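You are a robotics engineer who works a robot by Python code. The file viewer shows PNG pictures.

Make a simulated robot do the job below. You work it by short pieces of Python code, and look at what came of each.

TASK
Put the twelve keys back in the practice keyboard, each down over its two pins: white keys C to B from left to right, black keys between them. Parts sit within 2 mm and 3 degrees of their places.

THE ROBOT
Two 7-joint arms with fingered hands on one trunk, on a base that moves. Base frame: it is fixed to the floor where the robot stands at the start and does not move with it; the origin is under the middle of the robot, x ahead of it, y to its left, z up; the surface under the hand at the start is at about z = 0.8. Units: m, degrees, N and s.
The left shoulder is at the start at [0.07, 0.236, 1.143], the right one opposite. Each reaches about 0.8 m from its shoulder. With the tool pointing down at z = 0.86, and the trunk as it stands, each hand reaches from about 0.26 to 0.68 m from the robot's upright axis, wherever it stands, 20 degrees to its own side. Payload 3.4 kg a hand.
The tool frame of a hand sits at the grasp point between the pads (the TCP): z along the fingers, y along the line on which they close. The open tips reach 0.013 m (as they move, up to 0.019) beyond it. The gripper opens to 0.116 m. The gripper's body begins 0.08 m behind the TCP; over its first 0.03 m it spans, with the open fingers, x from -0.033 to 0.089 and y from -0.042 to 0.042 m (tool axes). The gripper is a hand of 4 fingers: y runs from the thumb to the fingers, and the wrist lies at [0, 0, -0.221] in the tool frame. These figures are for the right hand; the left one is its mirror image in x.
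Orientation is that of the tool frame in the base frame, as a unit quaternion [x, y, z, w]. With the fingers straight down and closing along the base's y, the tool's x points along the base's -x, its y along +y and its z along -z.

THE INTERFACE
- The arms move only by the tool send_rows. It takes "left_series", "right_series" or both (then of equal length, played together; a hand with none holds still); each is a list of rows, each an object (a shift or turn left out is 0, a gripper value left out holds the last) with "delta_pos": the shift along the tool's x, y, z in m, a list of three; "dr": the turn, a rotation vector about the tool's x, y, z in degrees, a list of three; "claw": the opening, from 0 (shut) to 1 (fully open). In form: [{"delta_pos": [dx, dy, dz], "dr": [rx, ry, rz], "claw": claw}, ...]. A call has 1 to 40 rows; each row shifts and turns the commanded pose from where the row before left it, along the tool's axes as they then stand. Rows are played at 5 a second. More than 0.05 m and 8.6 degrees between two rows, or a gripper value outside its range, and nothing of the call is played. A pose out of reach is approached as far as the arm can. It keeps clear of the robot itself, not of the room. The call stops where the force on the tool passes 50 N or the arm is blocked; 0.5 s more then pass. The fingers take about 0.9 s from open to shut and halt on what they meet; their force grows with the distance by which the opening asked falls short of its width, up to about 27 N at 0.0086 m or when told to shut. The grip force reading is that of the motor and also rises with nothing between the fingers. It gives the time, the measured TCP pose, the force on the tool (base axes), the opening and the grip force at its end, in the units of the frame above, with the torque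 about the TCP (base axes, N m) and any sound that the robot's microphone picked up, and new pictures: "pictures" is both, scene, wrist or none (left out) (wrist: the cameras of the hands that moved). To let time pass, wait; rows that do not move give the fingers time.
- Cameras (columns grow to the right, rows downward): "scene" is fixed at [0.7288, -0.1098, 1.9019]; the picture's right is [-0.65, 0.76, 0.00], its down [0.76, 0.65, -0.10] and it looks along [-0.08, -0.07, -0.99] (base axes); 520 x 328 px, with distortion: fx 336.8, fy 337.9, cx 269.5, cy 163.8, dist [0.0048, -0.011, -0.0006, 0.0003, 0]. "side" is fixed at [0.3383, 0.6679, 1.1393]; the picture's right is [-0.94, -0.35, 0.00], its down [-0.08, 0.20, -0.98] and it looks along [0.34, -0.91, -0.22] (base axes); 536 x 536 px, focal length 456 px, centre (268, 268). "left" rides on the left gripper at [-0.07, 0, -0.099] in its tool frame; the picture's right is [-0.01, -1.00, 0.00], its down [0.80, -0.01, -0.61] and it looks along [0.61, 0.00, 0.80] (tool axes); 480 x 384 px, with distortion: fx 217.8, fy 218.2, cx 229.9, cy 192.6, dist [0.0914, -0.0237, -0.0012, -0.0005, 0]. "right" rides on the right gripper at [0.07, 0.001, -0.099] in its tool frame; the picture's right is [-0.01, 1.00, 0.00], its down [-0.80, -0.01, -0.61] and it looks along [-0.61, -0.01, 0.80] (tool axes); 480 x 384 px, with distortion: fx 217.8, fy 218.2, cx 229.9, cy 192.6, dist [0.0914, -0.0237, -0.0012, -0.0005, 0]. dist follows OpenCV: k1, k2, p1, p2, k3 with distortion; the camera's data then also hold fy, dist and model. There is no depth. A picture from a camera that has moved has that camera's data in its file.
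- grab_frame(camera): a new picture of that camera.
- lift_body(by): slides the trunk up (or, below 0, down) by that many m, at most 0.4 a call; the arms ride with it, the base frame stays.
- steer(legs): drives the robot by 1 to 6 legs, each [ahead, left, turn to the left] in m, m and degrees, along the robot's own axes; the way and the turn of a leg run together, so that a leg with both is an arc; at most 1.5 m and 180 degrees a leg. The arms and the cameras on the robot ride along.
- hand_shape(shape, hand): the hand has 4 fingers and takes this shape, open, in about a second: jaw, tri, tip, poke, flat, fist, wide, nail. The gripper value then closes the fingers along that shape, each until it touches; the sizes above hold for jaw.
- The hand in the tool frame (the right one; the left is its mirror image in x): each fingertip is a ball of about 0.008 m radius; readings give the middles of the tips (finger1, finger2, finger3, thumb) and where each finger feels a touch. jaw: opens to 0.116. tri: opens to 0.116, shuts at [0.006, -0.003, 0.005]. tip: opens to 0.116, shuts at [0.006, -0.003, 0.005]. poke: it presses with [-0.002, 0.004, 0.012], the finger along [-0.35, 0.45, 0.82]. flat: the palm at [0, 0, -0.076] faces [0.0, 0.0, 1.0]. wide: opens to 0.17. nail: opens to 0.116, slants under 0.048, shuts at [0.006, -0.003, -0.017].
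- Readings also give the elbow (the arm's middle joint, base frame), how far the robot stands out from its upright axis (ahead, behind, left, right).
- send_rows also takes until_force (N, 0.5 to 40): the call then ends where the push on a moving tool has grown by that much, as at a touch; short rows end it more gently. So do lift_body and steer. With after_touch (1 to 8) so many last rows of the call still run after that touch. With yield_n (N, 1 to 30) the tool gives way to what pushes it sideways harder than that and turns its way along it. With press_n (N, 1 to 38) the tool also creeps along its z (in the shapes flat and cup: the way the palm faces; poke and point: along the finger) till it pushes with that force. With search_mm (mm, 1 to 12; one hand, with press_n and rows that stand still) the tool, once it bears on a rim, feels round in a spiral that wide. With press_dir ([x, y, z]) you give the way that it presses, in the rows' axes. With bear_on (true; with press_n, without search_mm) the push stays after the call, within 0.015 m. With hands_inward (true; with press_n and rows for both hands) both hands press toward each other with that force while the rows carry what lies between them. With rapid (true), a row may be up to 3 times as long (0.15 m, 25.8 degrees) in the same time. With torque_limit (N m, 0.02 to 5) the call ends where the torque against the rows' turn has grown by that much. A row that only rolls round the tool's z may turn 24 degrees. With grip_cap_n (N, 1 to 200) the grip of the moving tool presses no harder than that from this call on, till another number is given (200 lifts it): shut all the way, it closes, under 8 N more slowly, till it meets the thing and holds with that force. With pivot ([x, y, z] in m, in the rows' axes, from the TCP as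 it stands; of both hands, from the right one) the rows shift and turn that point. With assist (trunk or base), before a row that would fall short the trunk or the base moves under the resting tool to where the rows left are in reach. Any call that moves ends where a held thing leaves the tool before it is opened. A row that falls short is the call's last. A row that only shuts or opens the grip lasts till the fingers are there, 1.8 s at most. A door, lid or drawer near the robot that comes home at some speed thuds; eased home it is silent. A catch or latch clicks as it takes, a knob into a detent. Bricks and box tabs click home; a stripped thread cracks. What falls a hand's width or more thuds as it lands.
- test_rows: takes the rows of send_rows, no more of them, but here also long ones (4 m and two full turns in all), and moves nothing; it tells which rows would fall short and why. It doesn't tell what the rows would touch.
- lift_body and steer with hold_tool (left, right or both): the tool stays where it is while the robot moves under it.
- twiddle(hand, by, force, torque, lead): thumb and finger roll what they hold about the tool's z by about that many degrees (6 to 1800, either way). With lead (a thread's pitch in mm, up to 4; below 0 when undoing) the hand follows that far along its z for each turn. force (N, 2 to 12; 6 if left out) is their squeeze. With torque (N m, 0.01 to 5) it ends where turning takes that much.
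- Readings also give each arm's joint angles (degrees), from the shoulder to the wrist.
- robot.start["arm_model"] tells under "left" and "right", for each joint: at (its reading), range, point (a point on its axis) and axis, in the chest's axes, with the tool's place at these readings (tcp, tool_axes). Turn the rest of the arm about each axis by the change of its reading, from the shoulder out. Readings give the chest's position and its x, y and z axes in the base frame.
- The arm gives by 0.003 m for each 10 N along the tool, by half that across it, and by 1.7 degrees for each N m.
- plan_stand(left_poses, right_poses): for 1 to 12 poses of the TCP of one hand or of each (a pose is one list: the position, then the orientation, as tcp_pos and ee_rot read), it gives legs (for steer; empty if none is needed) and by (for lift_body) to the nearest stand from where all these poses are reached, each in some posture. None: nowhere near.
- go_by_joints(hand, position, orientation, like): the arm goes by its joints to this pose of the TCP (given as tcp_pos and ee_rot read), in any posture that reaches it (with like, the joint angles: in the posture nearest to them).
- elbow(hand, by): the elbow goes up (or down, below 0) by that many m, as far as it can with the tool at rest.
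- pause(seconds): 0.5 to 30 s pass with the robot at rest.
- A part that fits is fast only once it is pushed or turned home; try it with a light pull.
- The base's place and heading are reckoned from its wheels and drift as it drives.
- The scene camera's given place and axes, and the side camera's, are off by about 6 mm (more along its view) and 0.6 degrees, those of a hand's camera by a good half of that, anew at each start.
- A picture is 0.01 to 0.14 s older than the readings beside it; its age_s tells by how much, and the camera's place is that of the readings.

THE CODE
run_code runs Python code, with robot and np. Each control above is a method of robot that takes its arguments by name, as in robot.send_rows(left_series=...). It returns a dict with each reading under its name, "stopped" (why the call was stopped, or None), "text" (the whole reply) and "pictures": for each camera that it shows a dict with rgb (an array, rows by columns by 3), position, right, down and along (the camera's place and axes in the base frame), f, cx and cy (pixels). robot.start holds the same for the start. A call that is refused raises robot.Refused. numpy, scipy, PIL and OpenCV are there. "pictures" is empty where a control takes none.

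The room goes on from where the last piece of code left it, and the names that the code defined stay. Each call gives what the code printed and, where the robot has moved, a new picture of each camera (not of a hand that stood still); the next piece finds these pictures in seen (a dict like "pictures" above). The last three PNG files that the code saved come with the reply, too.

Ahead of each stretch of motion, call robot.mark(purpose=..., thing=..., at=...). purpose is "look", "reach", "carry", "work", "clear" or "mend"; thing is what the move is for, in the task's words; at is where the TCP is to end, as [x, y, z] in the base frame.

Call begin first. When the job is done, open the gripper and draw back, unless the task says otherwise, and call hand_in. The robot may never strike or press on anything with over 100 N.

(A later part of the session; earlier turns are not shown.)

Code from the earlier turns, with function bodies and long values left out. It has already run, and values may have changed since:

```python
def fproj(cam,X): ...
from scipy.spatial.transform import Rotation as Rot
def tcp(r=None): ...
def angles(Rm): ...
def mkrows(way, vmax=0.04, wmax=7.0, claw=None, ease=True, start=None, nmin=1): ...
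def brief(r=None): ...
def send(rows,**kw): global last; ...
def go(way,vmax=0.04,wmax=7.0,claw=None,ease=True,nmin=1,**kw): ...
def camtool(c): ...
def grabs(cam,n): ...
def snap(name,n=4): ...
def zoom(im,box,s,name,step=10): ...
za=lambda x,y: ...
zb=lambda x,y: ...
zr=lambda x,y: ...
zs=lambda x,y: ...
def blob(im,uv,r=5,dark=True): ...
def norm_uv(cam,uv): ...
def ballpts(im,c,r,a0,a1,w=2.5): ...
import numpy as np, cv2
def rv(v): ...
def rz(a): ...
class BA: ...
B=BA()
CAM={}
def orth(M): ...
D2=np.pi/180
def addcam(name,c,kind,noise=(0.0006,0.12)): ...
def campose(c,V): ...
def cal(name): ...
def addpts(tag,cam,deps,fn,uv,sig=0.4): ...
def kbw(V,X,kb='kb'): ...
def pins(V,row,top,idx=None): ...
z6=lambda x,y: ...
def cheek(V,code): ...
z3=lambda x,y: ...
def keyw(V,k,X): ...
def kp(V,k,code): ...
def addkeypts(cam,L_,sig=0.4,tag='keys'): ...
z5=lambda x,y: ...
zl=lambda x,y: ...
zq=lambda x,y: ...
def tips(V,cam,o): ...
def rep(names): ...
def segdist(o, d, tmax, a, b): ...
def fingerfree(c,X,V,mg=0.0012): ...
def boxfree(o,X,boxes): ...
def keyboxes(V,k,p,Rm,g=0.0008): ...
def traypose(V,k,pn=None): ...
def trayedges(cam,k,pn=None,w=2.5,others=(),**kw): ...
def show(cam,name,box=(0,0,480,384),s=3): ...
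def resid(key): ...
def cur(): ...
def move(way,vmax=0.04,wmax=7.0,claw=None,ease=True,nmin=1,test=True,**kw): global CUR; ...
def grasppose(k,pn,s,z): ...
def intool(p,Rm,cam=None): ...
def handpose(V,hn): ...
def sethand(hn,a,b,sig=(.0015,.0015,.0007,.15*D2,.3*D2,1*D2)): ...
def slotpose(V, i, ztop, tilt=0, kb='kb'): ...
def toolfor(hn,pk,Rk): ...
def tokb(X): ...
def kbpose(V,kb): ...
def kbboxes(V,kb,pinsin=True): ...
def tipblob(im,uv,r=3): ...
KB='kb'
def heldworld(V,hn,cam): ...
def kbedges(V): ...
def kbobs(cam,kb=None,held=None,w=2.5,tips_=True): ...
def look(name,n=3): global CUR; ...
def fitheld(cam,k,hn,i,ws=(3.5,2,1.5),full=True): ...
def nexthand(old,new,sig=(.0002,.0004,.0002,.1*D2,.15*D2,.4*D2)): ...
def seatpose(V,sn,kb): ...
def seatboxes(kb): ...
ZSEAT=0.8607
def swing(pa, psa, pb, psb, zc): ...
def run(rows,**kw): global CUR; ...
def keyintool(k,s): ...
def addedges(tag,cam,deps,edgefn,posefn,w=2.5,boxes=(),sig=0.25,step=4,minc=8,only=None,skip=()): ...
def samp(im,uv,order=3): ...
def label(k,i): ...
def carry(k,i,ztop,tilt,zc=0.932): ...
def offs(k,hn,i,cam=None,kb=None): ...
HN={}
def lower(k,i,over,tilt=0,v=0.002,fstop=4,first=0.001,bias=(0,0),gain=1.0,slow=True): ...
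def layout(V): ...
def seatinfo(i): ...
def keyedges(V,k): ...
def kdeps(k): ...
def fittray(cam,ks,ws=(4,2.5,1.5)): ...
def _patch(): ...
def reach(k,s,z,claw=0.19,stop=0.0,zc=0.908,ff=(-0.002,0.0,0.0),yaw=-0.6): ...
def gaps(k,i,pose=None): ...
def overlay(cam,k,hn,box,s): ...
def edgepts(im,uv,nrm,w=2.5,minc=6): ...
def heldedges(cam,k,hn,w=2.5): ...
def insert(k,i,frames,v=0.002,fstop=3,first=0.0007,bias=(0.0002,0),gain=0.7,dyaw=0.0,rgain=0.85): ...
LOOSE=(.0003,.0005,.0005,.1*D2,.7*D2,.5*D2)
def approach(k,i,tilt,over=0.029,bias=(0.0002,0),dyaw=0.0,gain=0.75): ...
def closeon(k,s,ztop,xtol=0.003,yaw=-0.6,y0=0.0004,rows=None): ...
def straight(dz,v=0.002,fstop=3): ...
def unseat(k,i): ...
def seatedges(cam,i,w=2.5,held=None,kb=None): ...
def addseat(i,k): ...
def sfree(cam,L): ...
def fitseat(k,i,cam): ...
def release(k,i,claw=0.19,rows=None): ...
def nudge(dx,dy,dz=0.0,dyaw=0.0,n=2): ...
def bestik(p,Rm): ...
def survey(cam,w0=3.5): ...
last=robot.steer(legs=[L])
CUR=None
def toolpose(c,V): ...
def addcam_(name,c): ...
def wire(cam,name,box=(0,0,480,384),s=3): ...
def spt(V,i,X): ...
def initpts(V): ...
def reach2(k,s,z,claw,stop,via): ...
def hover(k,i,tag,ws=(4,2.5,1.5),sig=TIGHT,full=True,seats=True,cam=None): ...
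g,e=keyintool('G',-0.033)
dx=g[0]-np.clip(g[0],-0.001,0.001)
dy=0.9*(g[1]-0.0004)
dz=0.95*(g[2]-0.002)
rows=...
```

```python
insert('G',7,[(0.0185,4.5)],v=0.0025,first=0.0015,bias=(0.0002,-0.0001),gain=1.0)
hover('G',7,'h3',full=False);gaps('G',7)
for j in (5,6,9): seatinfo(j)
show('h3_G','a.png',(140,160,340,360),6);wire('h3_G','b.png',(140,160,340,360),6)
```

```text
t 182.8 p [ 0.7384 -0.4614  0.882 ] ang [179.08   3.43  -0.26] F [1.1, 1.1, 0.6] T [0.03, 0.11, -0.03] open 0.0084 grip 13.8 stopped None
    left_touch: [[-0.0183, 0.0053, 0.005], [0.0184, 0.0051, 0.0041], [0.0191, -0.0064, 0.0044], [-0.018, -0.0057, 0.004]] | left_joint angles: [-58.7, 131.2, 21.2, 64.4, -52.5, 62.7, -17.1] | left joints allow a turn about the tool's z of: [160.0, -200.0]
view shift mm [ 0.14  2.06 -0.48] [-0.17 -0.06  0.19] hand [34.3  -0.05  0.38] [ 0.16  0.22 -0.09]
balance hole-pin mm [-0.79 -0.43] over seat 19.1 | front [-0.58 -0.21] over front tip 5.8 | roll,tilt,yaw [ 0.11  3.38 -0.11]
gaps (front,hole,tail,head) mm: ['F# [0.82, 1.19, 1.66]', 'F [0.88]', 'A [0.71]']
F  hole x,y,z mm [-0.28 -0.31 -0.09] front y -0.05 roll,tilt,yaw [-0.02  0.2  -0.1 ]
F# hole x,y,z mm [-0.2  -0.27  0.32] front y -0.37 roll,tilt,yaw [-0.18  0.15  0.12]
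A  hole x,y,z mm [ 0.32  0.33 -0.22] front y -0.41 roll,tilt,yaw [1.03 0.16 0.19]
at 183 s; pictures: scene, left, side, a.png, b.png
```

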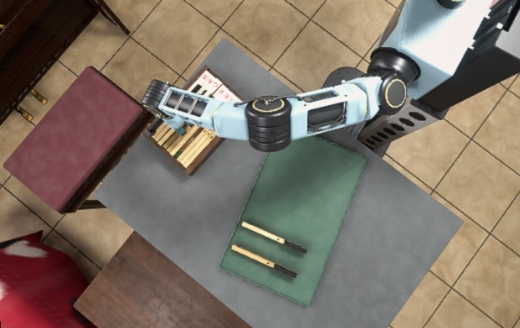

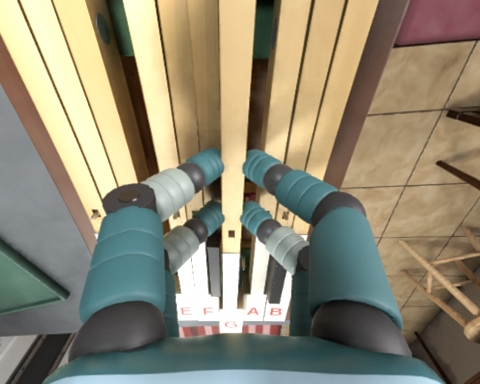

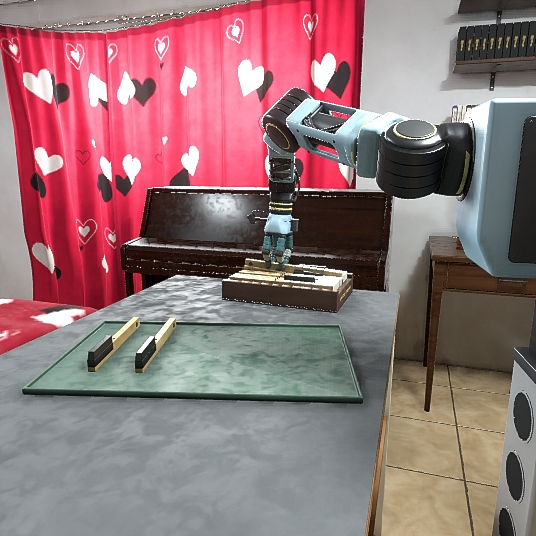

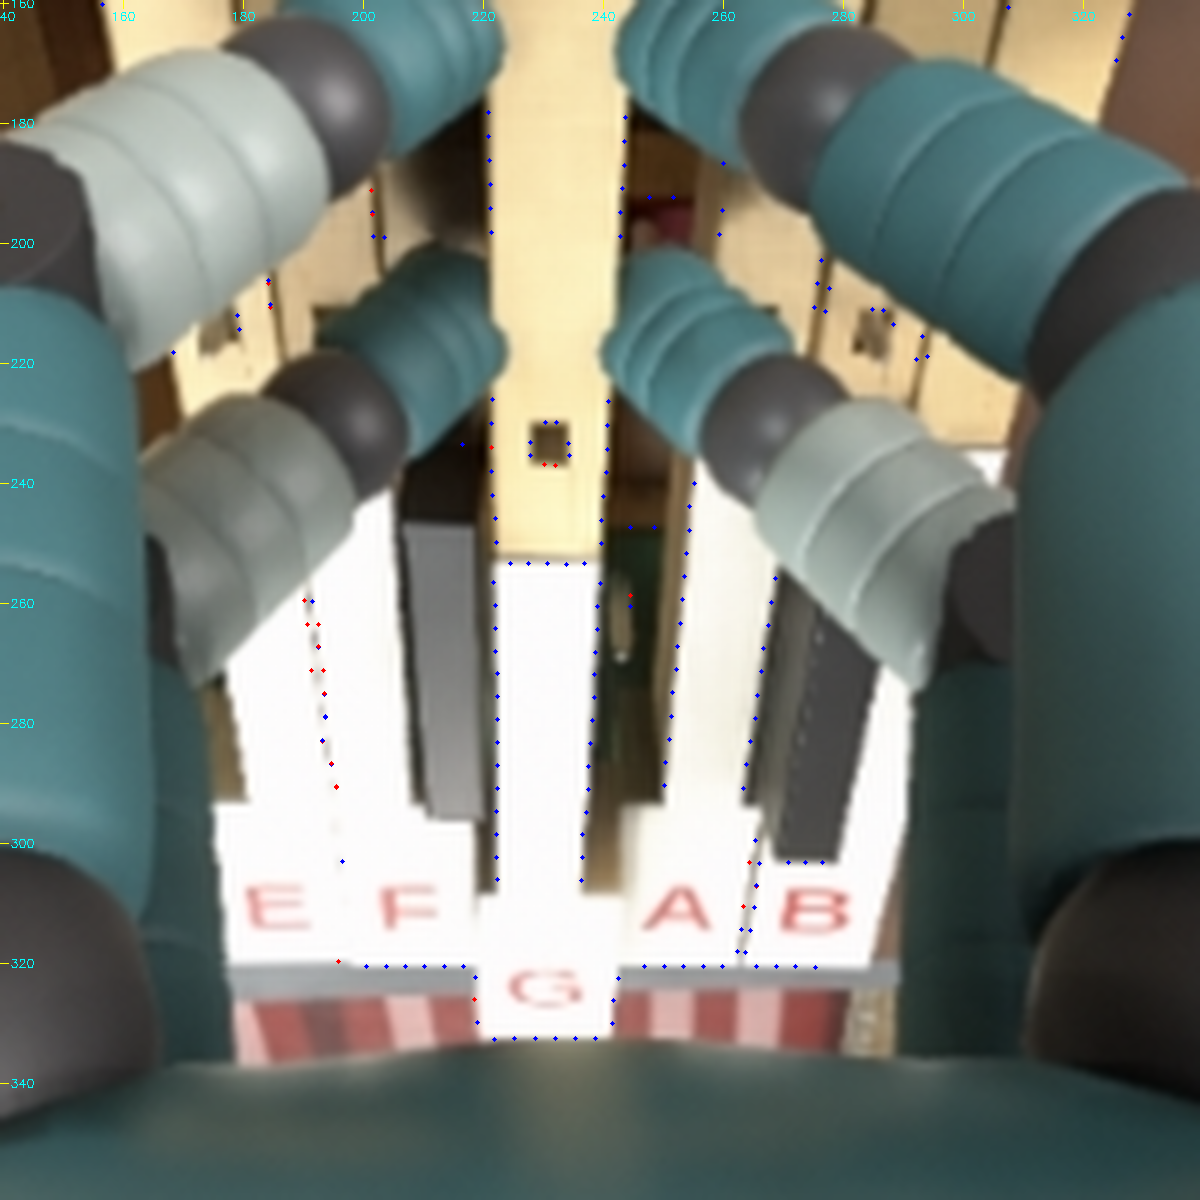

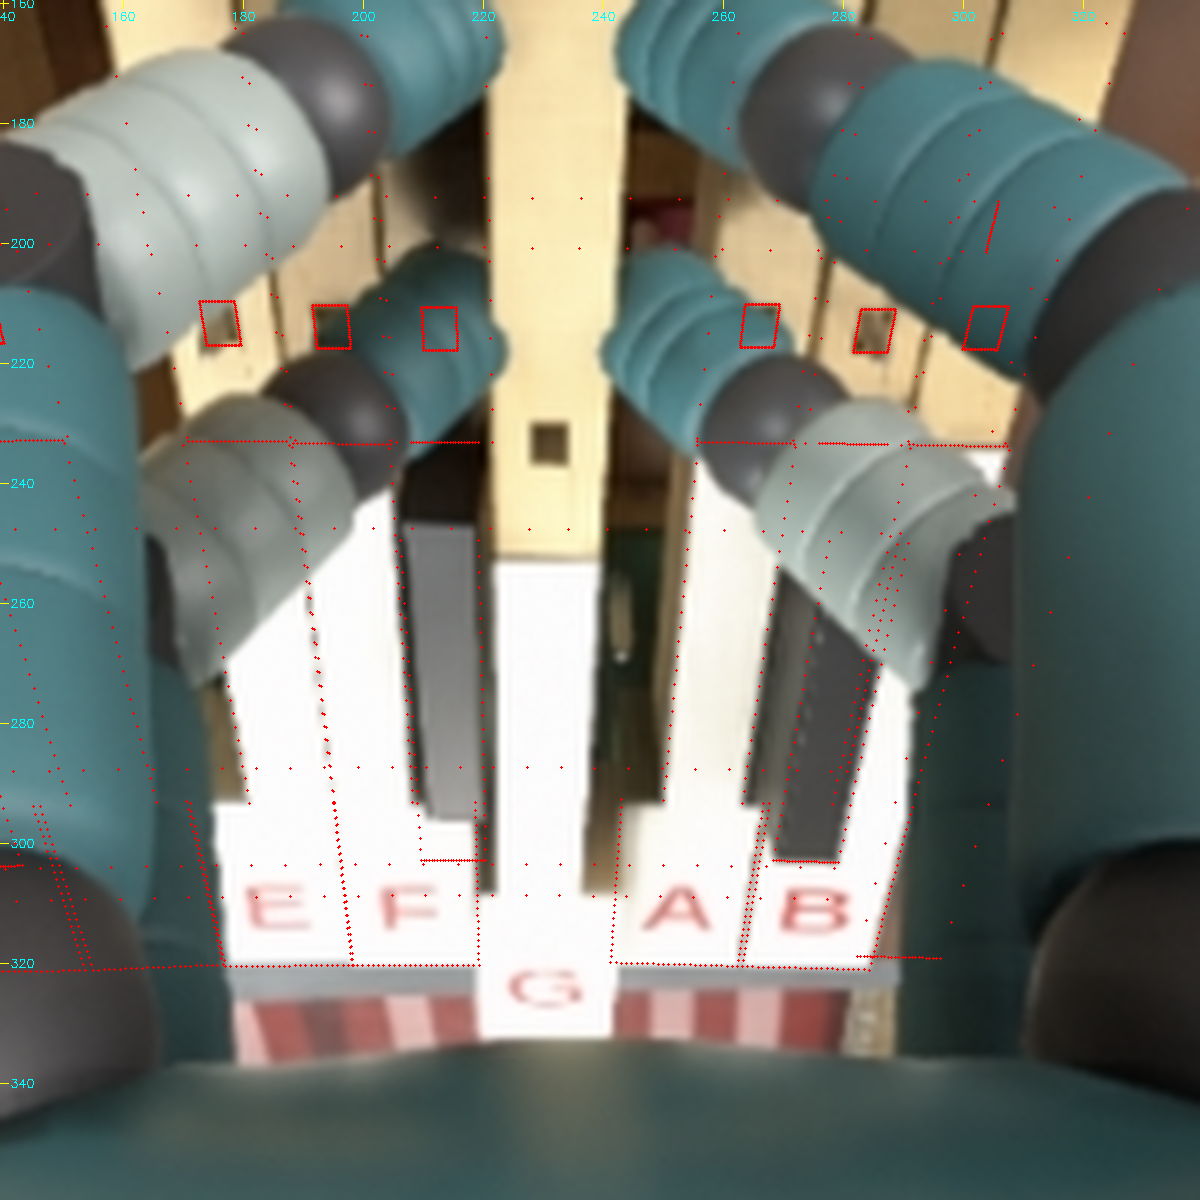

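```python
for k in ['bdim','kdim','kd','ke','ho:G','kw:G','kw:b3']:
    if k in B.val: print(k,np.round(B.val[k]*1e3,2))
c,_=grabs('side',6);zoom(c['rgb'],(70,320,190,385),12,'sd.png',10)
zoom(c['rgb'],(225,235,365,305),11,'sd2.png',10)
c,_=grabs('left',8);im=np.clip((c['rgb']/255.)**0.6*255,0,255).astype(np.uint8);zoom(im,(195,225,265,320),12,'a.png',10)
```

```text
bdim [19.17 93.45  9.79 12.95]
kdim [123.3   19.17  98.16 147.87  12.62  23.02  19.71   1.4 ]
kd [122.02  79.55 866.63 838.26 847.12 831.22]
ke [   4.22   -4.19  -68.6  -135.94 -148.76 -159.67  842.92   95.9   124.    839.29]
ho:G [1.66]
kw:G [0.]
kw:b3 [-0.04]
at 183 s; pictures: sd.png, sd2.png, a.png
```

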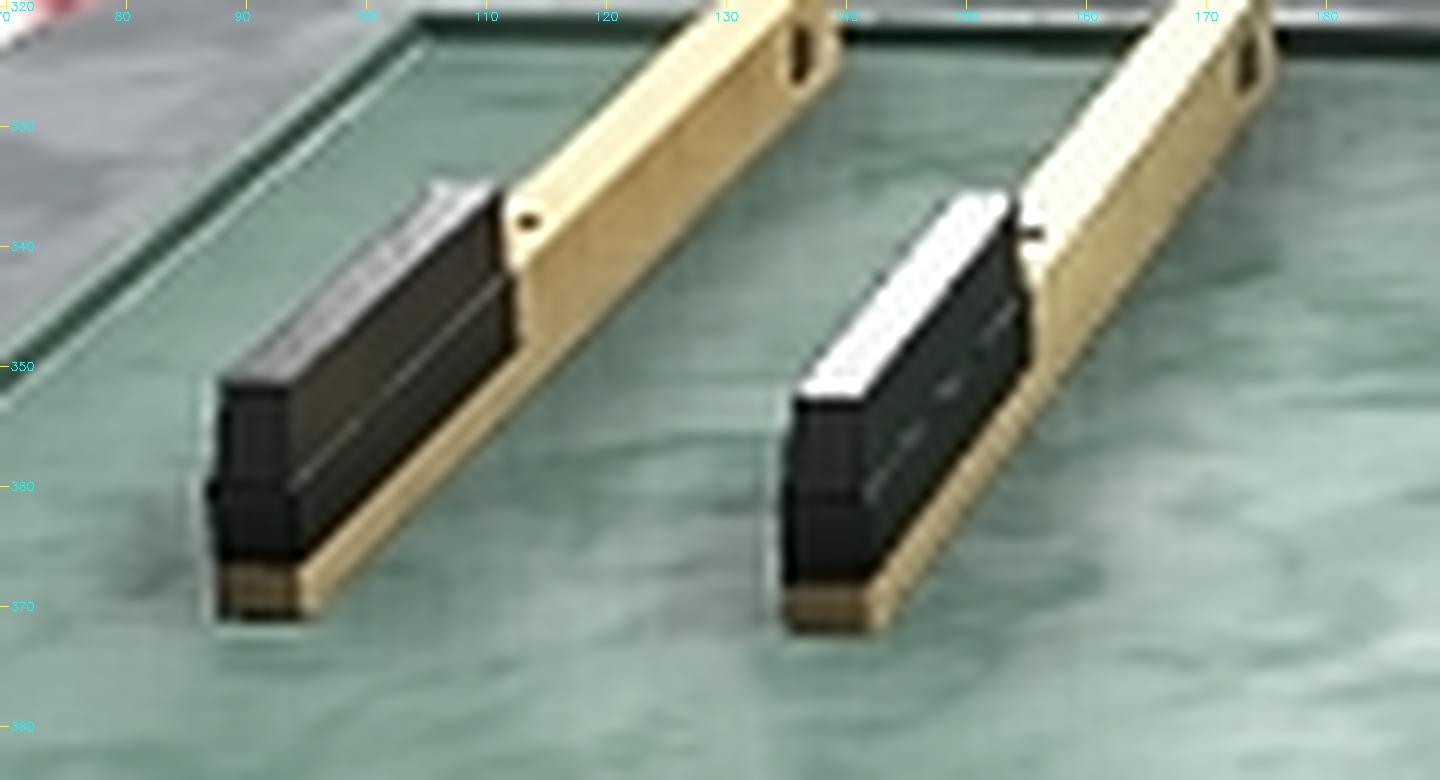

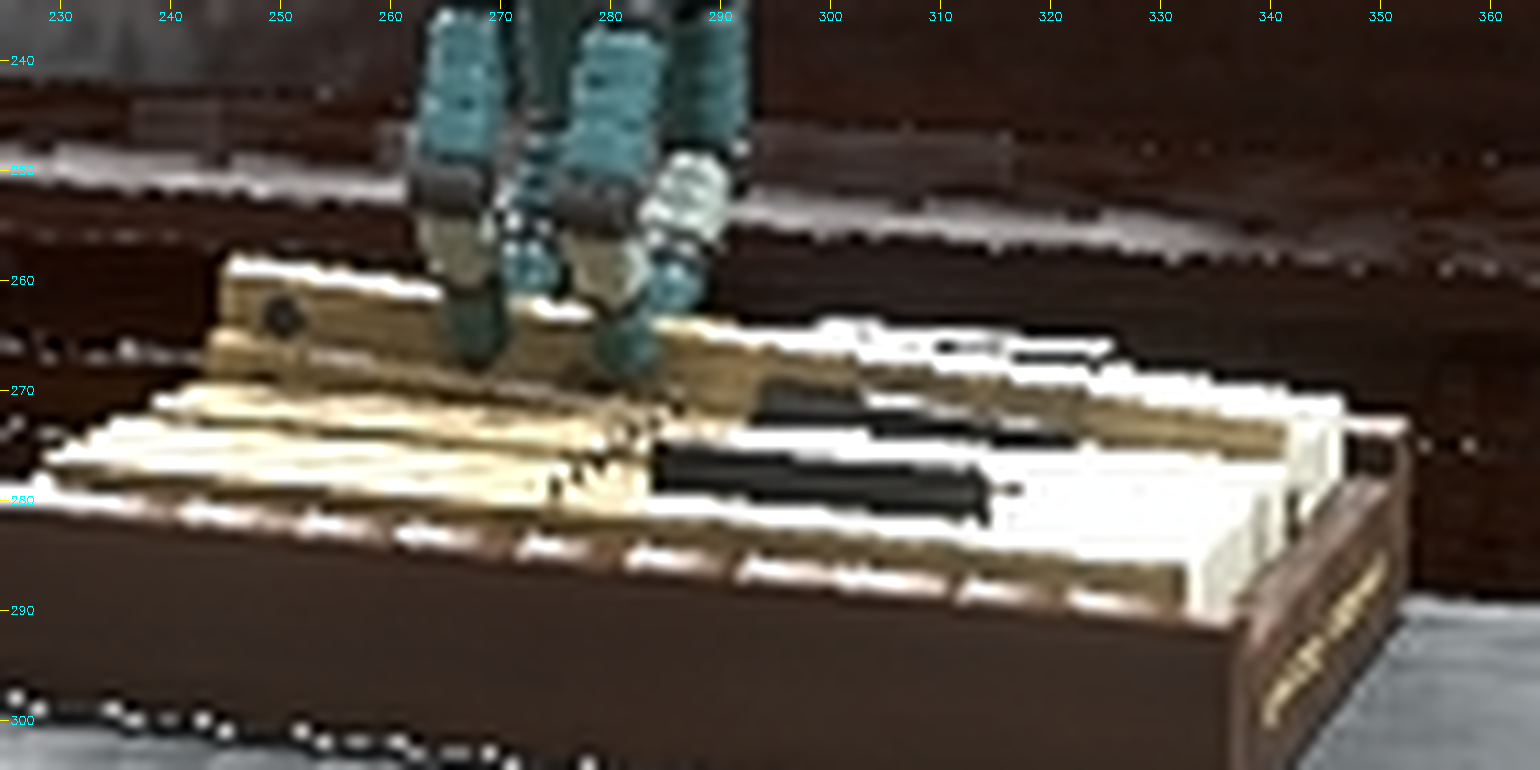

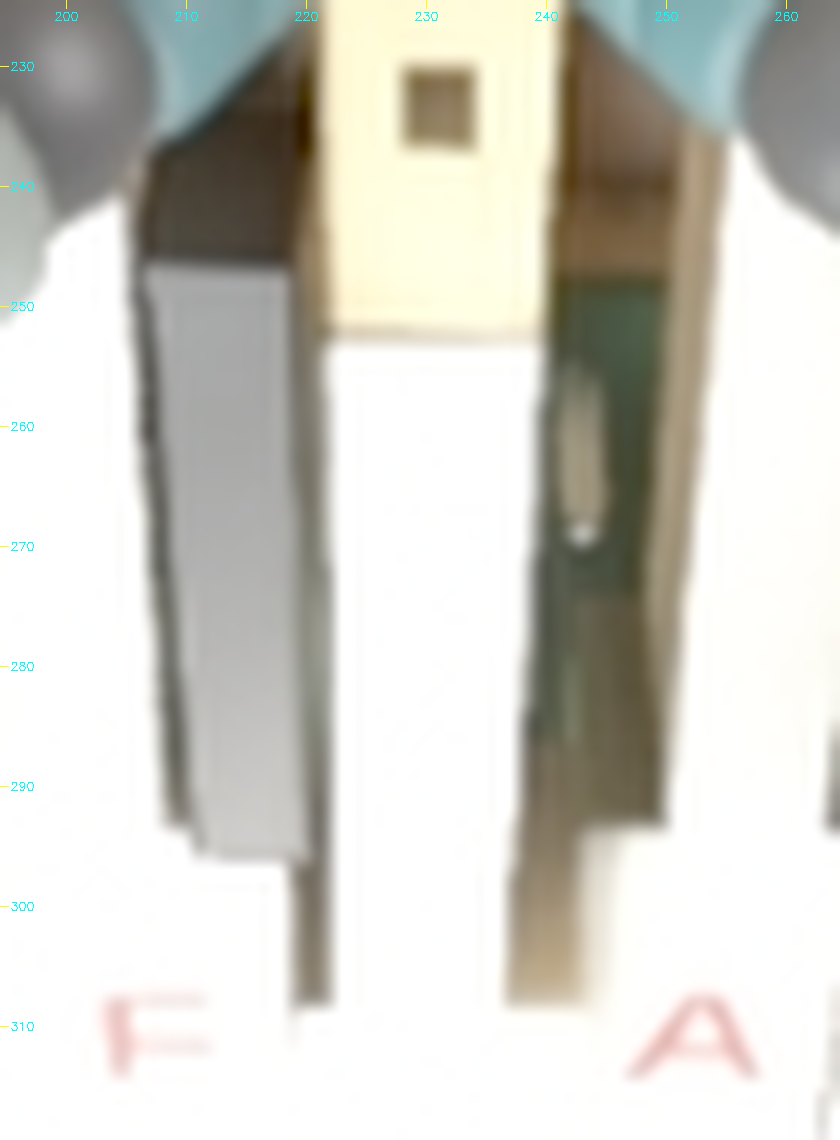

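```python
c8,_=grabs('left',8);im=np.clip((c8['rgb']/255.)**2.2*255,0,255).astype(np.uint8);zoom(im,(150,0,310,200),6,'a.png',10)
zoom(CAM['h2_G']['rgb'],(195,215,265,320),11,'b.png',10)
print(last['text'])
```

```text
clock: 182.8
left_tcp_pos: [0.7384, -0.4614, 0.882]
left_ee_rot: [0.008, 1.0, 0.002, 0.03]
left_ft_force: [1.1, 1.1, 0.6]
left_ft_torque: [0.03, 0.11, -0.03]
left_opening: 0.0084
left_grip_force: 13.8
left_shape: jaw
left_fingertips: [[-0.0187, 0.0109, 0.0051], [0.0189, 0.0107, 0.0045], [0.0188, -0.0111, 0.0041], [-0.0181, -0.0112, 0.0039]]
left_touch: [[-0.0183, 0.0053, 0.005], [0.0184, 0.0051, 0.0041], [0.0191, -0.0064, 0.0044], [-0.018, -0.0057, 0.004]]
left_joint angles: [-58.7, 131.2, 21.2, 64.4, -52.5, 62.7, -17.1]
left_elbow: [0.6139, -0.1985, 1.2227]
right_tcp_pos: [-0.0676, -0.476, 1.116]
right_ee_rot: [0.636, 0.772, 0.001, 0.001]
right_ft_force: [-0.1, 0.0, 0.5]
right_ft_torque: [0.03, -0.02, 0.0]
right_opening: 0.1158
right_grip_force: 0.1
right_shape: jaw
right_fingertips: [[0.0188, 0.0658, 0.0054], [-0.0186, 0.0658, 0.0055], [-0.0191, -0.0655, 0.0055], [0.0199, -0.0662, 0.005]]
right_joint angles: [-3.3, 136.2, 19.2, 111.8, -42.4, 83.8, 118.7]
right_elbow: [-0.2479, -0.2272, 1.3485]
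left joints allow a turn about the tool's z of: [160.0, -200.0]
trunk travel left (down, up): [-0.652, 0.288]
robot x, y, heading: [0.1456, -0.0421, -79.2]
stands out: [0.581, 0.263, 0.593, 0.494]
chest position: [0.1434, -0.0444, 1.1467]
chest axes: [[0.1885, -0.9821, -0.0022], [0.9821, 0.1885, -0.0005], [0.0009, -0.002, 1.0]]
at 183 s; pictures: a.png, b.png
```

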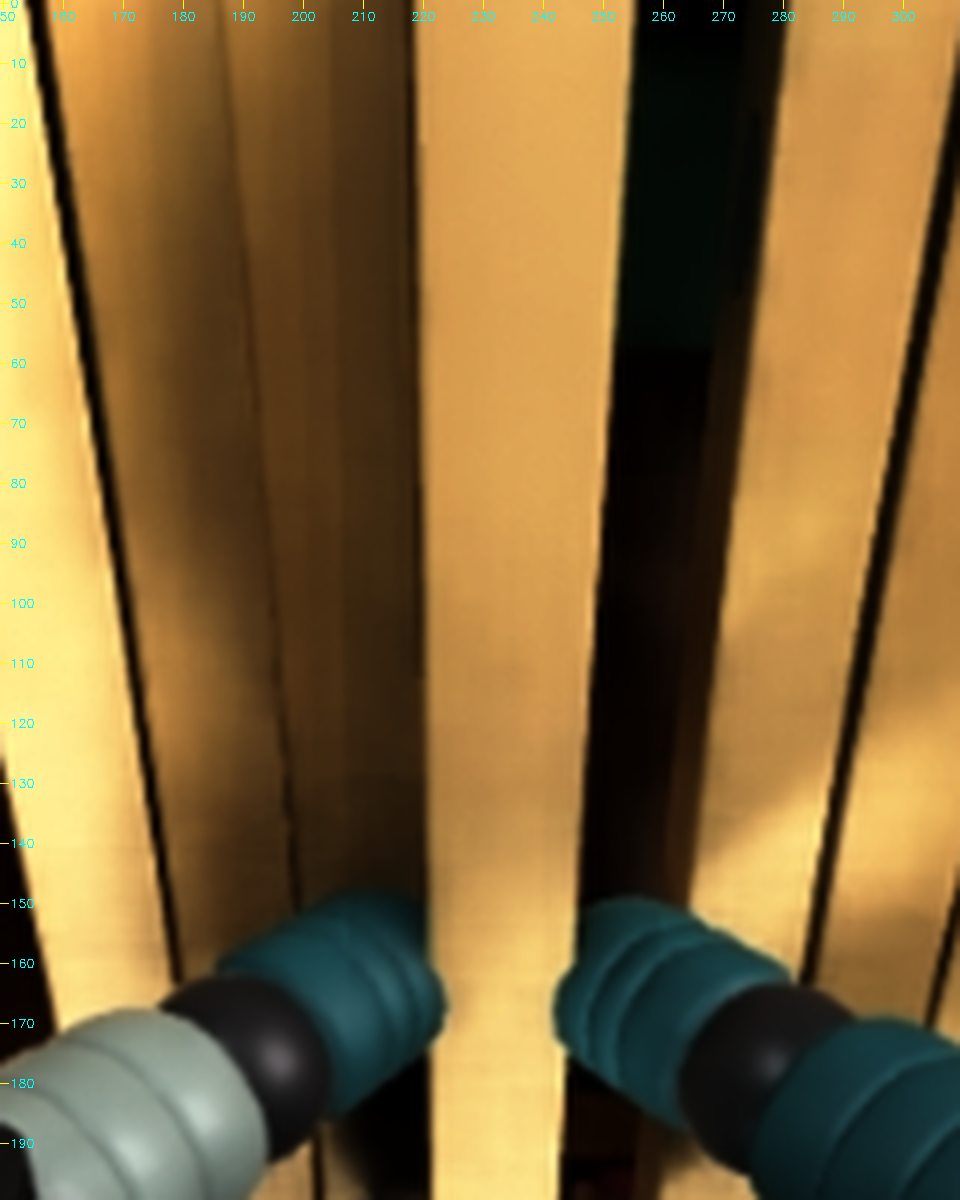

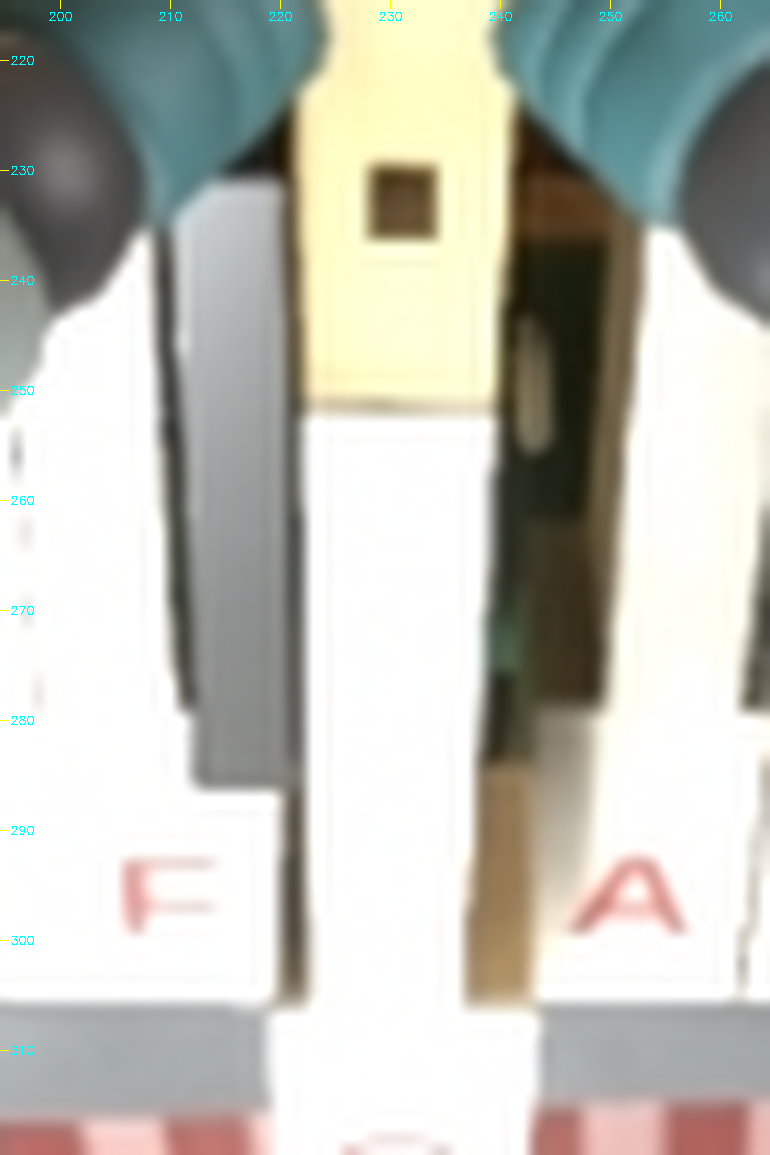

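```python
V=B.val;cc=cal('h3_G');H=V['kdim'][6];b=V['bdim']
q,Rq=seatpose(V,'s:6',KB);piv=q+Rq@[0,0,-H]
for th in (0,2,3,4,5,6,7):
    R2=Rq@rv([0,th*D2,0]);P=lambda X:piv+R2@(np.array(X)+[0,0,H])
    X=np.array([P([b[0],-b[2]/2,b[3]]),P([b[0],b[2]/2,b[3]]),P([b[1],-b[2]/2,b[3]]),P([b[1],b[2]/2,b[3]]),P([-0.09,0.0063,0]),P([-0.09,-0.0063,0]),P([-0.07,0.0063,0]),P([-0.07,-0.0063,0])])
    print(th,np.round(fproj(cc,X),1).tolist(),'shoulder front z',round((P([0.095,0,0])[2]-ZSEAT)*1e3,1))
p,Rm=heldworld(V,HN['G'],'h3_G')
for x in (-0.12,-0.09,0,0.02,0.095,0.098,0.147): print(x,'G bottom z',round(((p+Rm@[x,0,-H])[2]-ZSEAT)*1e3,1),np.round(fproj(cc,np.array([p+Rm@[x,s*0.0063,-H] for s in(-1,1)])),1).tolist())
for kk in ('h1_G','h2_G','h3_G'): print(kk,np.round(V['v:'+kk][:3]*1e3,2),np.round(np.degrees(V['v:'+kk][3:]),2),np.round(toolpose(CAM[kk],V)[0]*1e3,2),angles(toolpose(CAM[kk],V)[1]))
for f in B.fac:
    if f.startswith('h3_G/'): resid(f)
```

```text
0 [[205.9, 245.8], [219.2, 245.8], [209.8, 303.0], [220.5, 302.9], [218.8, 75.6], [193.5, 75.1], [219.6, 117.5], [197.0, 117.1]] shoulder front z 0.1
2 [[206.1, 246.2], [219.3, 246.2], [210.1, 300.1], [220.6, 300.0], [218.6, 78.2], [192.9, 77.7], [219.5, 120.1], [196.6, 119.8]] shoulder front z -3.3
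3 [[206.2, 246.3], [219.3, 246.3], [210.2, 298.6], [220.7, 298.6], [218.5, 79.7], [192.5, 79.2], [219.5, 121.5], [196.4, 121.2]] shoulder front z -4.9
4 [[206.3, 246.5], [219.3, 246.5], [210.4, 297.2], [220.7, 297.1], [218.4, 81.2], [192.2, 80.7], [219.4, 122.9], [196.2, 122.6]] shoulder front z -6.6
5 [[206.3, 246.6], [219.4, 246.6], [210.5, 295.7], [220.8, 295.7], [218.3, 82.8], [191.9, 82.3], [219.3, 124.4], [196.0, 124.1]] shoulder front z -8.3
6 [[206.4, 246.7], [219.4, 246.7], [210.7, 294.3], [220.9, 294.2], [218.2, 84.5], [191.5, 84.0], [219.3, 126.0], [195.8, 125.7]] shoulder front z -10.0
7 [[206.5, 246.8], [219.4, 246.8], [210.8, 292.8], [220.9, 292.8], [218.2, 86.3], [191.2, 85.8], [219.2, 127.6], [195.6, 127.3]] shoulder front z -11.7
-0.12 G bottom z 6.5 [[220.2, -9.9], [252.2, -9.4]]
-0.09 G bottom z 4.7 [[221.3, 78.6], [247.1, 79.0]]
0 G bottom z -0.6 [[222.7, 214.3], [239.5, 214.5]]
0.02 G bottom z -1.8 [[222.8, 232.7], [238.5, 232.8]]
0.095 G bottom z -6.2 [[223.2, 284.7], [235.8, 284.8]]
0.098 G bottom z -6.4 [[223.2, 286.4], [235.7, 286.5]]
0.147 G bottom z -9.3 [[223.4, 310.5], [234.5, 310.6]]
h1_G [-0.81  0.89 -0.6 ] [-0.15  0.04  0.06] [ 733.1  -460.67  915.23] [179.4075   4.5479   0.0108]
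h2_G [-2.06  0.5  -0.46] [-0.18 -0.07  0.17] [ 736.77 -462.01  899.27] [179.4346   3.8346  -0.0306]
h3_G [ 0.14  2.06 -0.48] [-0.17 -0.06  0.19] [ 736.38 -462.94  882.29] [179.3737   3.6004  -0.0511]
h3_G/K. r1:0.30/0.04(2) g1:0.46/0.03(2) b1:-0.14/0.54(5)
h3_G/C. Lo:0.08/0.08(29) Ro:0.14/0.22(37)
h3_G/P. pk3+1:-0.55/0.08(2)
h3_G/H. o1:0.19/0.01(2) o2:-0.02/0.05(2) o3:-0.20/0.01(2) o4:-0.83/0.13(2) wb:0.07/0.04(5) hf:0.10/0.08(6)
h3_G/Hs. sl:-0.01/0.18(49) sr:-0.01/0.11(49) il:-0.09/0.15(14) ir:-0.04/0.14(14) hl:0.30/0.13(3) hr:0.00/0.14(3)
h3_G/S1. sl:0.14/0.21(48) sr:0.38/0.03(5)
h3_G/S5. sl:-0.09/0.47(36) sr:-0.49/0.69(38) il:-0.36/0.42(9) hl:-0.44/0.00(1) hf:0.12/0.01(6)
h3_G/S9. sl:-0.01/0.15(39) sr:-0.00/0.09(41) il:0.05/0.13(14) ir:0.02/0.09(10) hr:0.42/0.56(6) hf:0.23/0.12(5)
h3_G/S10. sl:0.02/0.12(41) sr:0.03/0.15(42) o2:-0.11/0.00(1) o3:0.02/0.05(2) kf:0.19/0.05(3)
h3_G/S6. sl:-0.05/0.55(38) kb:0.41/0.00(1)
h3_G/S0. sl:-0.03/0.08(43) sr:-0.03/0.07(49)
h3_G/S2. sl:0.05/0.28(47) sr:-0.03/0.16(44)
h3_G/S11. sl:0.08/0.08(42) sr:0.03/0.10(44) hl:-0.13/0.15(5) hf:-0.15/0.05(4)
h3_G/S4. sl:0.03/0.13(42) sr:0.05/0.10(40) o2:-0.07/0.01(2) ir:-0.44/0.66(9) hr:-0.33/0.00(1) hf:-0.62/0.00(1)
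Traceback (most recent call last):
  File "code93", line 11, in <module>
    if f.startswith('h3_G/'): resid(f)
                              ~~~~~^^^
  File "code20", line 99, in resid
    q,names,I,W=DRAW[key];e=B.fac[key][1](B.val)/W
                ~~~~^^^^^
KeyError: 'h3_G/T'
at 183 s; pictures: none, as the robot has not moved
```

```python
from scipy.optimize import brentq
def prof(im,c0,c1,r0,r1):
    return im[r0:r1,c0:c1].astype(float).mean((1,2))
for cam,hn in (('h2_G','h2:G'),('h3_G','h3:G'),('h1_G','h:G')):
    cc=cal(cam);p,Rm=heldworld(V,hn,cam);im=CAM[cam]['rgb']
    print(cam,'right of stick',dict(zip(range(280,312),np.round(prof(im,239,242,280,312)).astype(int).tolist())))
    for x in (0.096,0.097,0.098,0.099):
        print('  x',x,'top row %.2f'%fproj(cc,np.array([p+Rm@[x,0.0095,0.0014]]))[0,1],'bottom row %.2f'%fproj(cc,np.array([p+Rm@[x,0.0095,-H]]))[0,1])
# black key front, from the side camera's view of the two keys in the tray
cs=[k for k in CAM if CAM[k]['kind']=='fixed'];print(cs)
print([k for k in CAM if 'b' in k])
```

```text
h2_G right of stick {280: 56, 281: 56, 282: 57, 283: 61, 284: 88, 285: 113, 286: 113, 287: 111, 288: 114, 289: 114, 290: 113, 291: 114, 292: 115, 293: 117, 294: 118, 295: 118, 296: 119, 297: 120, 298: 122, 299: 127, 300: 130, 301: 134, 302: 137, 303: 140, 304: 144, 305: 167, 306: 210, 307: 254, 308: 254, 309: 254, 310: 255, 311: 255}
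  x 0.096 top row 305.14 bottom row 283.11
  x 0.097 top row 305.67 bottom row 283.65
  x 0.098 top row 306.20 bottom row 284.19
  x 0.099 top row 306.72 bottom row 284.73
h3_G right of stick {280: 46, 281: 45, 282: 46, 283: 46, 284: 41, 285: 39, 286: 41, 287: 48, 288: 50, 289: 51, 290: 52, 291: 55, 292: 57, 293: 60, 294: 63, 295: 65, 296: 68, 297: 74, 298: 79, 299: 83, 300: 87, 301: 94, 302: 98, 303: 103, 304: 107, 305: 113, 306: 120, 307: 133, 308: 164, 309: 222, 310: 250, 311: 252}
  x 0.096 top row 307.61 bottom row 285.38
  x 0.097 top row 308.16 bottom row 285.94
  x 0.098 top row 308.70 bottom row 286.49
  x 0.099 top row 309.24 bottom row 287.04
h1_G right of stick {280: 116, 281: 128, 282: 129, 283: 124, 284: 112, 285: 112, 286: 117, 287: 116, 288: 117, 289: 118, 290: 118, 291: 117, 292: 115, 293: 116, 294: 117, 295: 119, 296: 122, 297: 125, 298: 128, 299: 131, 300: 136, 301: 139, 302: 141, 303: 143, 304: 146, 305: 155, 306: 207, 307: 254, 308: 255, 309: 255, 310: 255, 311: 255}
  x 0.096 top row 305.02 bottom row 283.01
  x 0.097 top row 305.55 bottom row 283.55
  x 0.098 top row 306.07 bottom row 284.09
  x 0.099 top row 306.60 bottom row 284.62
['scene', 'side']
['kb0', 'g_b1', 'c_b1', 'h1_b1', 'h2_b1', 'h3_b1', 'h4_b1', 'r_b1', 'g_b2', 'c_b2', 'h1_b2', 'h2_b2', 'h3_b2', 'r_b2', 'g_b3', 'c_b3', 'h1_b3', 'h2_b3', 'h3_b3', 'r_b3']
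at 183 s; pictures: none, as the robot has not moved
```

```python
def rock(k,dz,dtilt,dx=0.0,dy=0.0,n=4,fstop=4):
    p0,R0_=cur();pk,Rk=heldworld(B.val,HN[k],CUR);pb=pk+Rk@[0,0,-B.val['kdim'][6]];Zk=rz(B.val[KB][3]);ax=Rk[:,1]
    rows=[];pp,RR=p0,R0_
    for j in range(1,n+1):
        u=j/n;Q=rv(ax*dtilt*D2*u);pn=pb+Q@(p0-pb)+Zk@[dx*u,dy*u,dz*u];Rn=Q@R0_
        rows.append({'delta_pos':RR.T@(pn-pp),'dr':Rot.from_matrix(RR.T@Rn).as_rotvec(degrees=True)});pp,RR=pn,Rn
    return rows,pn
# F sharp was out of its rest pose in this view: drop its edges from the fit
for f in ('h3_G/S6.',): B.fac.pop(f,None)
rows,pn=rock('G',0.0045,-4.0,dx=-0.0002)
robot.mark(purpose='mend',thing='white key G',at=[float(x) for x in pn])
run(rows,until_force=4)
hover('G',7,'m1',sig=LOOSE,full=False);gaps('G',7)
wire('m1_G','b.png',(140,160,340,360),6)
```

```text
t 184.2 p [ 0.7392 -0.4602  0.8831] ang [179.09  -0.46  -0.57] F [0.9, -0.3, -0.3] T [0.02, 0.0, -0.01] open 0.0083 grip 14.5 stopped None
    left_touch: [[-0.0188, 0.0058, 0.0045], [0.0191, 0.0063, 0.0041], [0.0193, -0.006, 0.004], [-0.0176, -0.0057, 0.0038]] | left_joint angles: [-61.6, 130.6, 23.9, 59.4, -48.6, 66.3, -21.9] | left joints allow a turn about the tool's z of: [150.0, -200.0]
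view shift mm [-1.78  0.38  0.94] [-0.29 -0.12  0.18] hand [34.09 -0.15  0.76] [ 0.14 -0.64  0.1 ]
balance hole-pin mm [-0.29  0.19] over seat 22.1 | front [-0.3  0.7] over front tip 15.3 | roll,tilt,yaw [-0.15  0.29 -0.24]
gaps (front,hole,tail,head) mm: ['F# [-0.02, 0.57, 1.33]', 'F [-0.08]', 'A [1.68]']
at 184 s; pictures: scene, left, side, b.png
```

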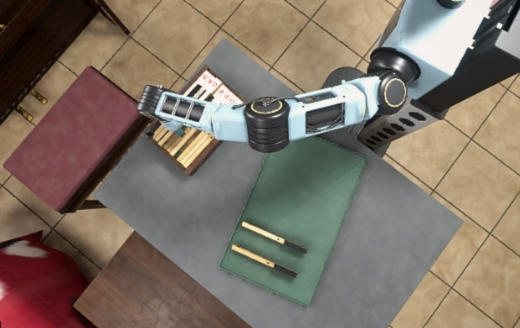

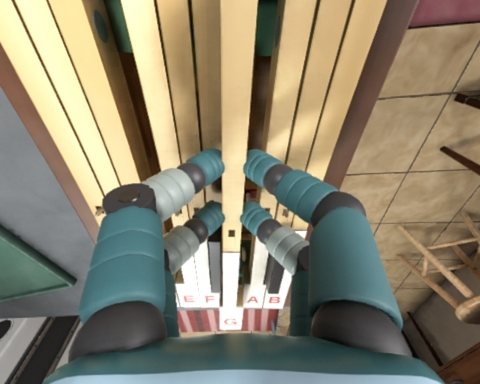

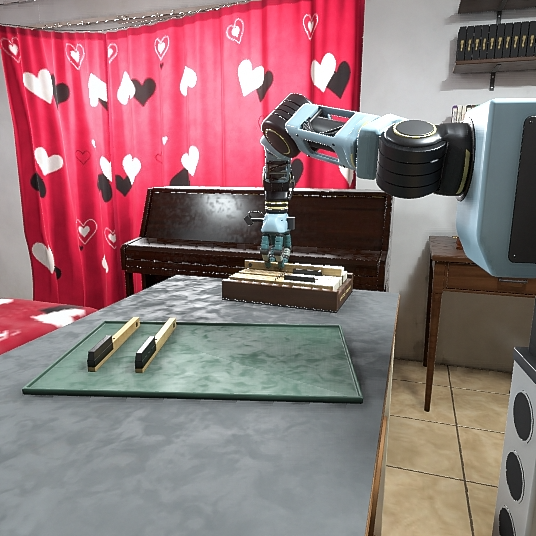

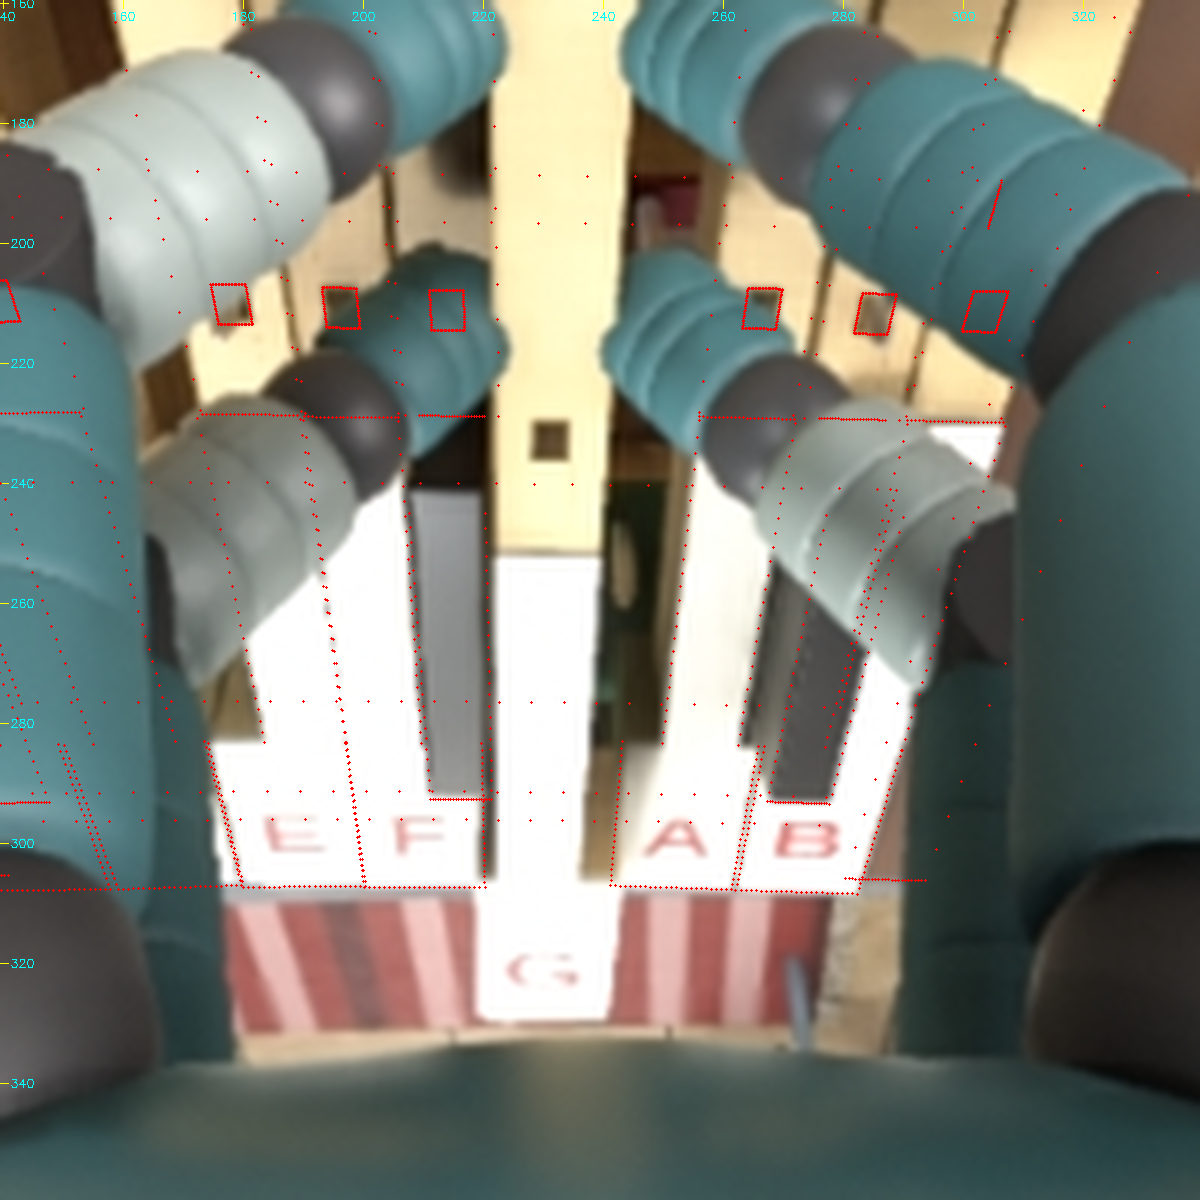

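```python
def rock(k,dz,dtilt,dx=0.0,dy=0.0,dyaw=0.0,n=4,base=None):
    p0,R0_=cur();pk,Rk=heldworld(B.val,HN[k],CUR);pb=pk+Rk@[0,0,-B.val['kdim'][6]];Zk=rz(B.val[KB][3]);ax=Rk[:,1]
    rows=[];pp,RR=p0,R0_
    for j in range(1,n+1):
        u=j/n;Q=rz(dyaw*D2*u)@rv(ax*dtilt*D2*u);pn=pb+Q@(p0-pb)+Zk@[dx*u,dy*u,dz*u];Rn=Q@R0_
        rows.append({'delta_pos':RR.T@(pn-pp),'dr':Rot.from_matrix(RR.T@Rn).as_rotvec(degrees=True)});pp,RR=pn,Rn
    return rows,pn
rows,pn=rock('G',0.0,0.0,dx=-0.0004,dy=-0.0006,dyaw=0.32,n=2)
run(rows,until_force=4)
hover('G',7,'m2',sig=LOOSE,full=False);gaps('G',7);seatinfo(6)
wire('m2_G','b.png',(170,200,290,340),8)
```

```text
t 185.1 p [ 0.7388 -0.4621  0.8824] ang [179.31  -0.46  -0.57] F [-1.4, 0.9, -0.8] T [0.06, 0.06, -0.01] open 0.0084 grip 14.2 stopped None
    left_touch: [[-0.0186, 0.0058, 0.004], [0.0184, 0.006, 0.0032], [0.0189, -0.006, 0.0042], [-0.0184, -0.0059, 0.0037]] | left_joint angles: [-61.8, 130.8, 24.0, 59.1, -48.3, 66.5, -21.7] | left joints allow a turn about the tool's z of: [150.0, -200.0]
view shift mm [-1.72  0.28 -1.64] [-0.26 -0.14  0.17] hand [33.99 -0.05  0.68] [ 0.14 -0.65  0.27]
balance hole-pin mm [-0.75 -0.51] over seat 22.9 | front [-0.76 -0.08] over front tip 16.3 | roll,tilt,yaw [-0.18  0.22 -0.2 ]
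gaps (front,hole,tail,head) mm: ['F# [0.75, 1.27, 1.95]', 'F [0.72]', 'A [0.86]']
F# hole x,y,z mm [-0.2  -0.27  0.3 ] front y -0.35 roll,tilt,yaw [-0.24  0.17  0.12]
at 185 s; pictures: scene, side, b.png
```

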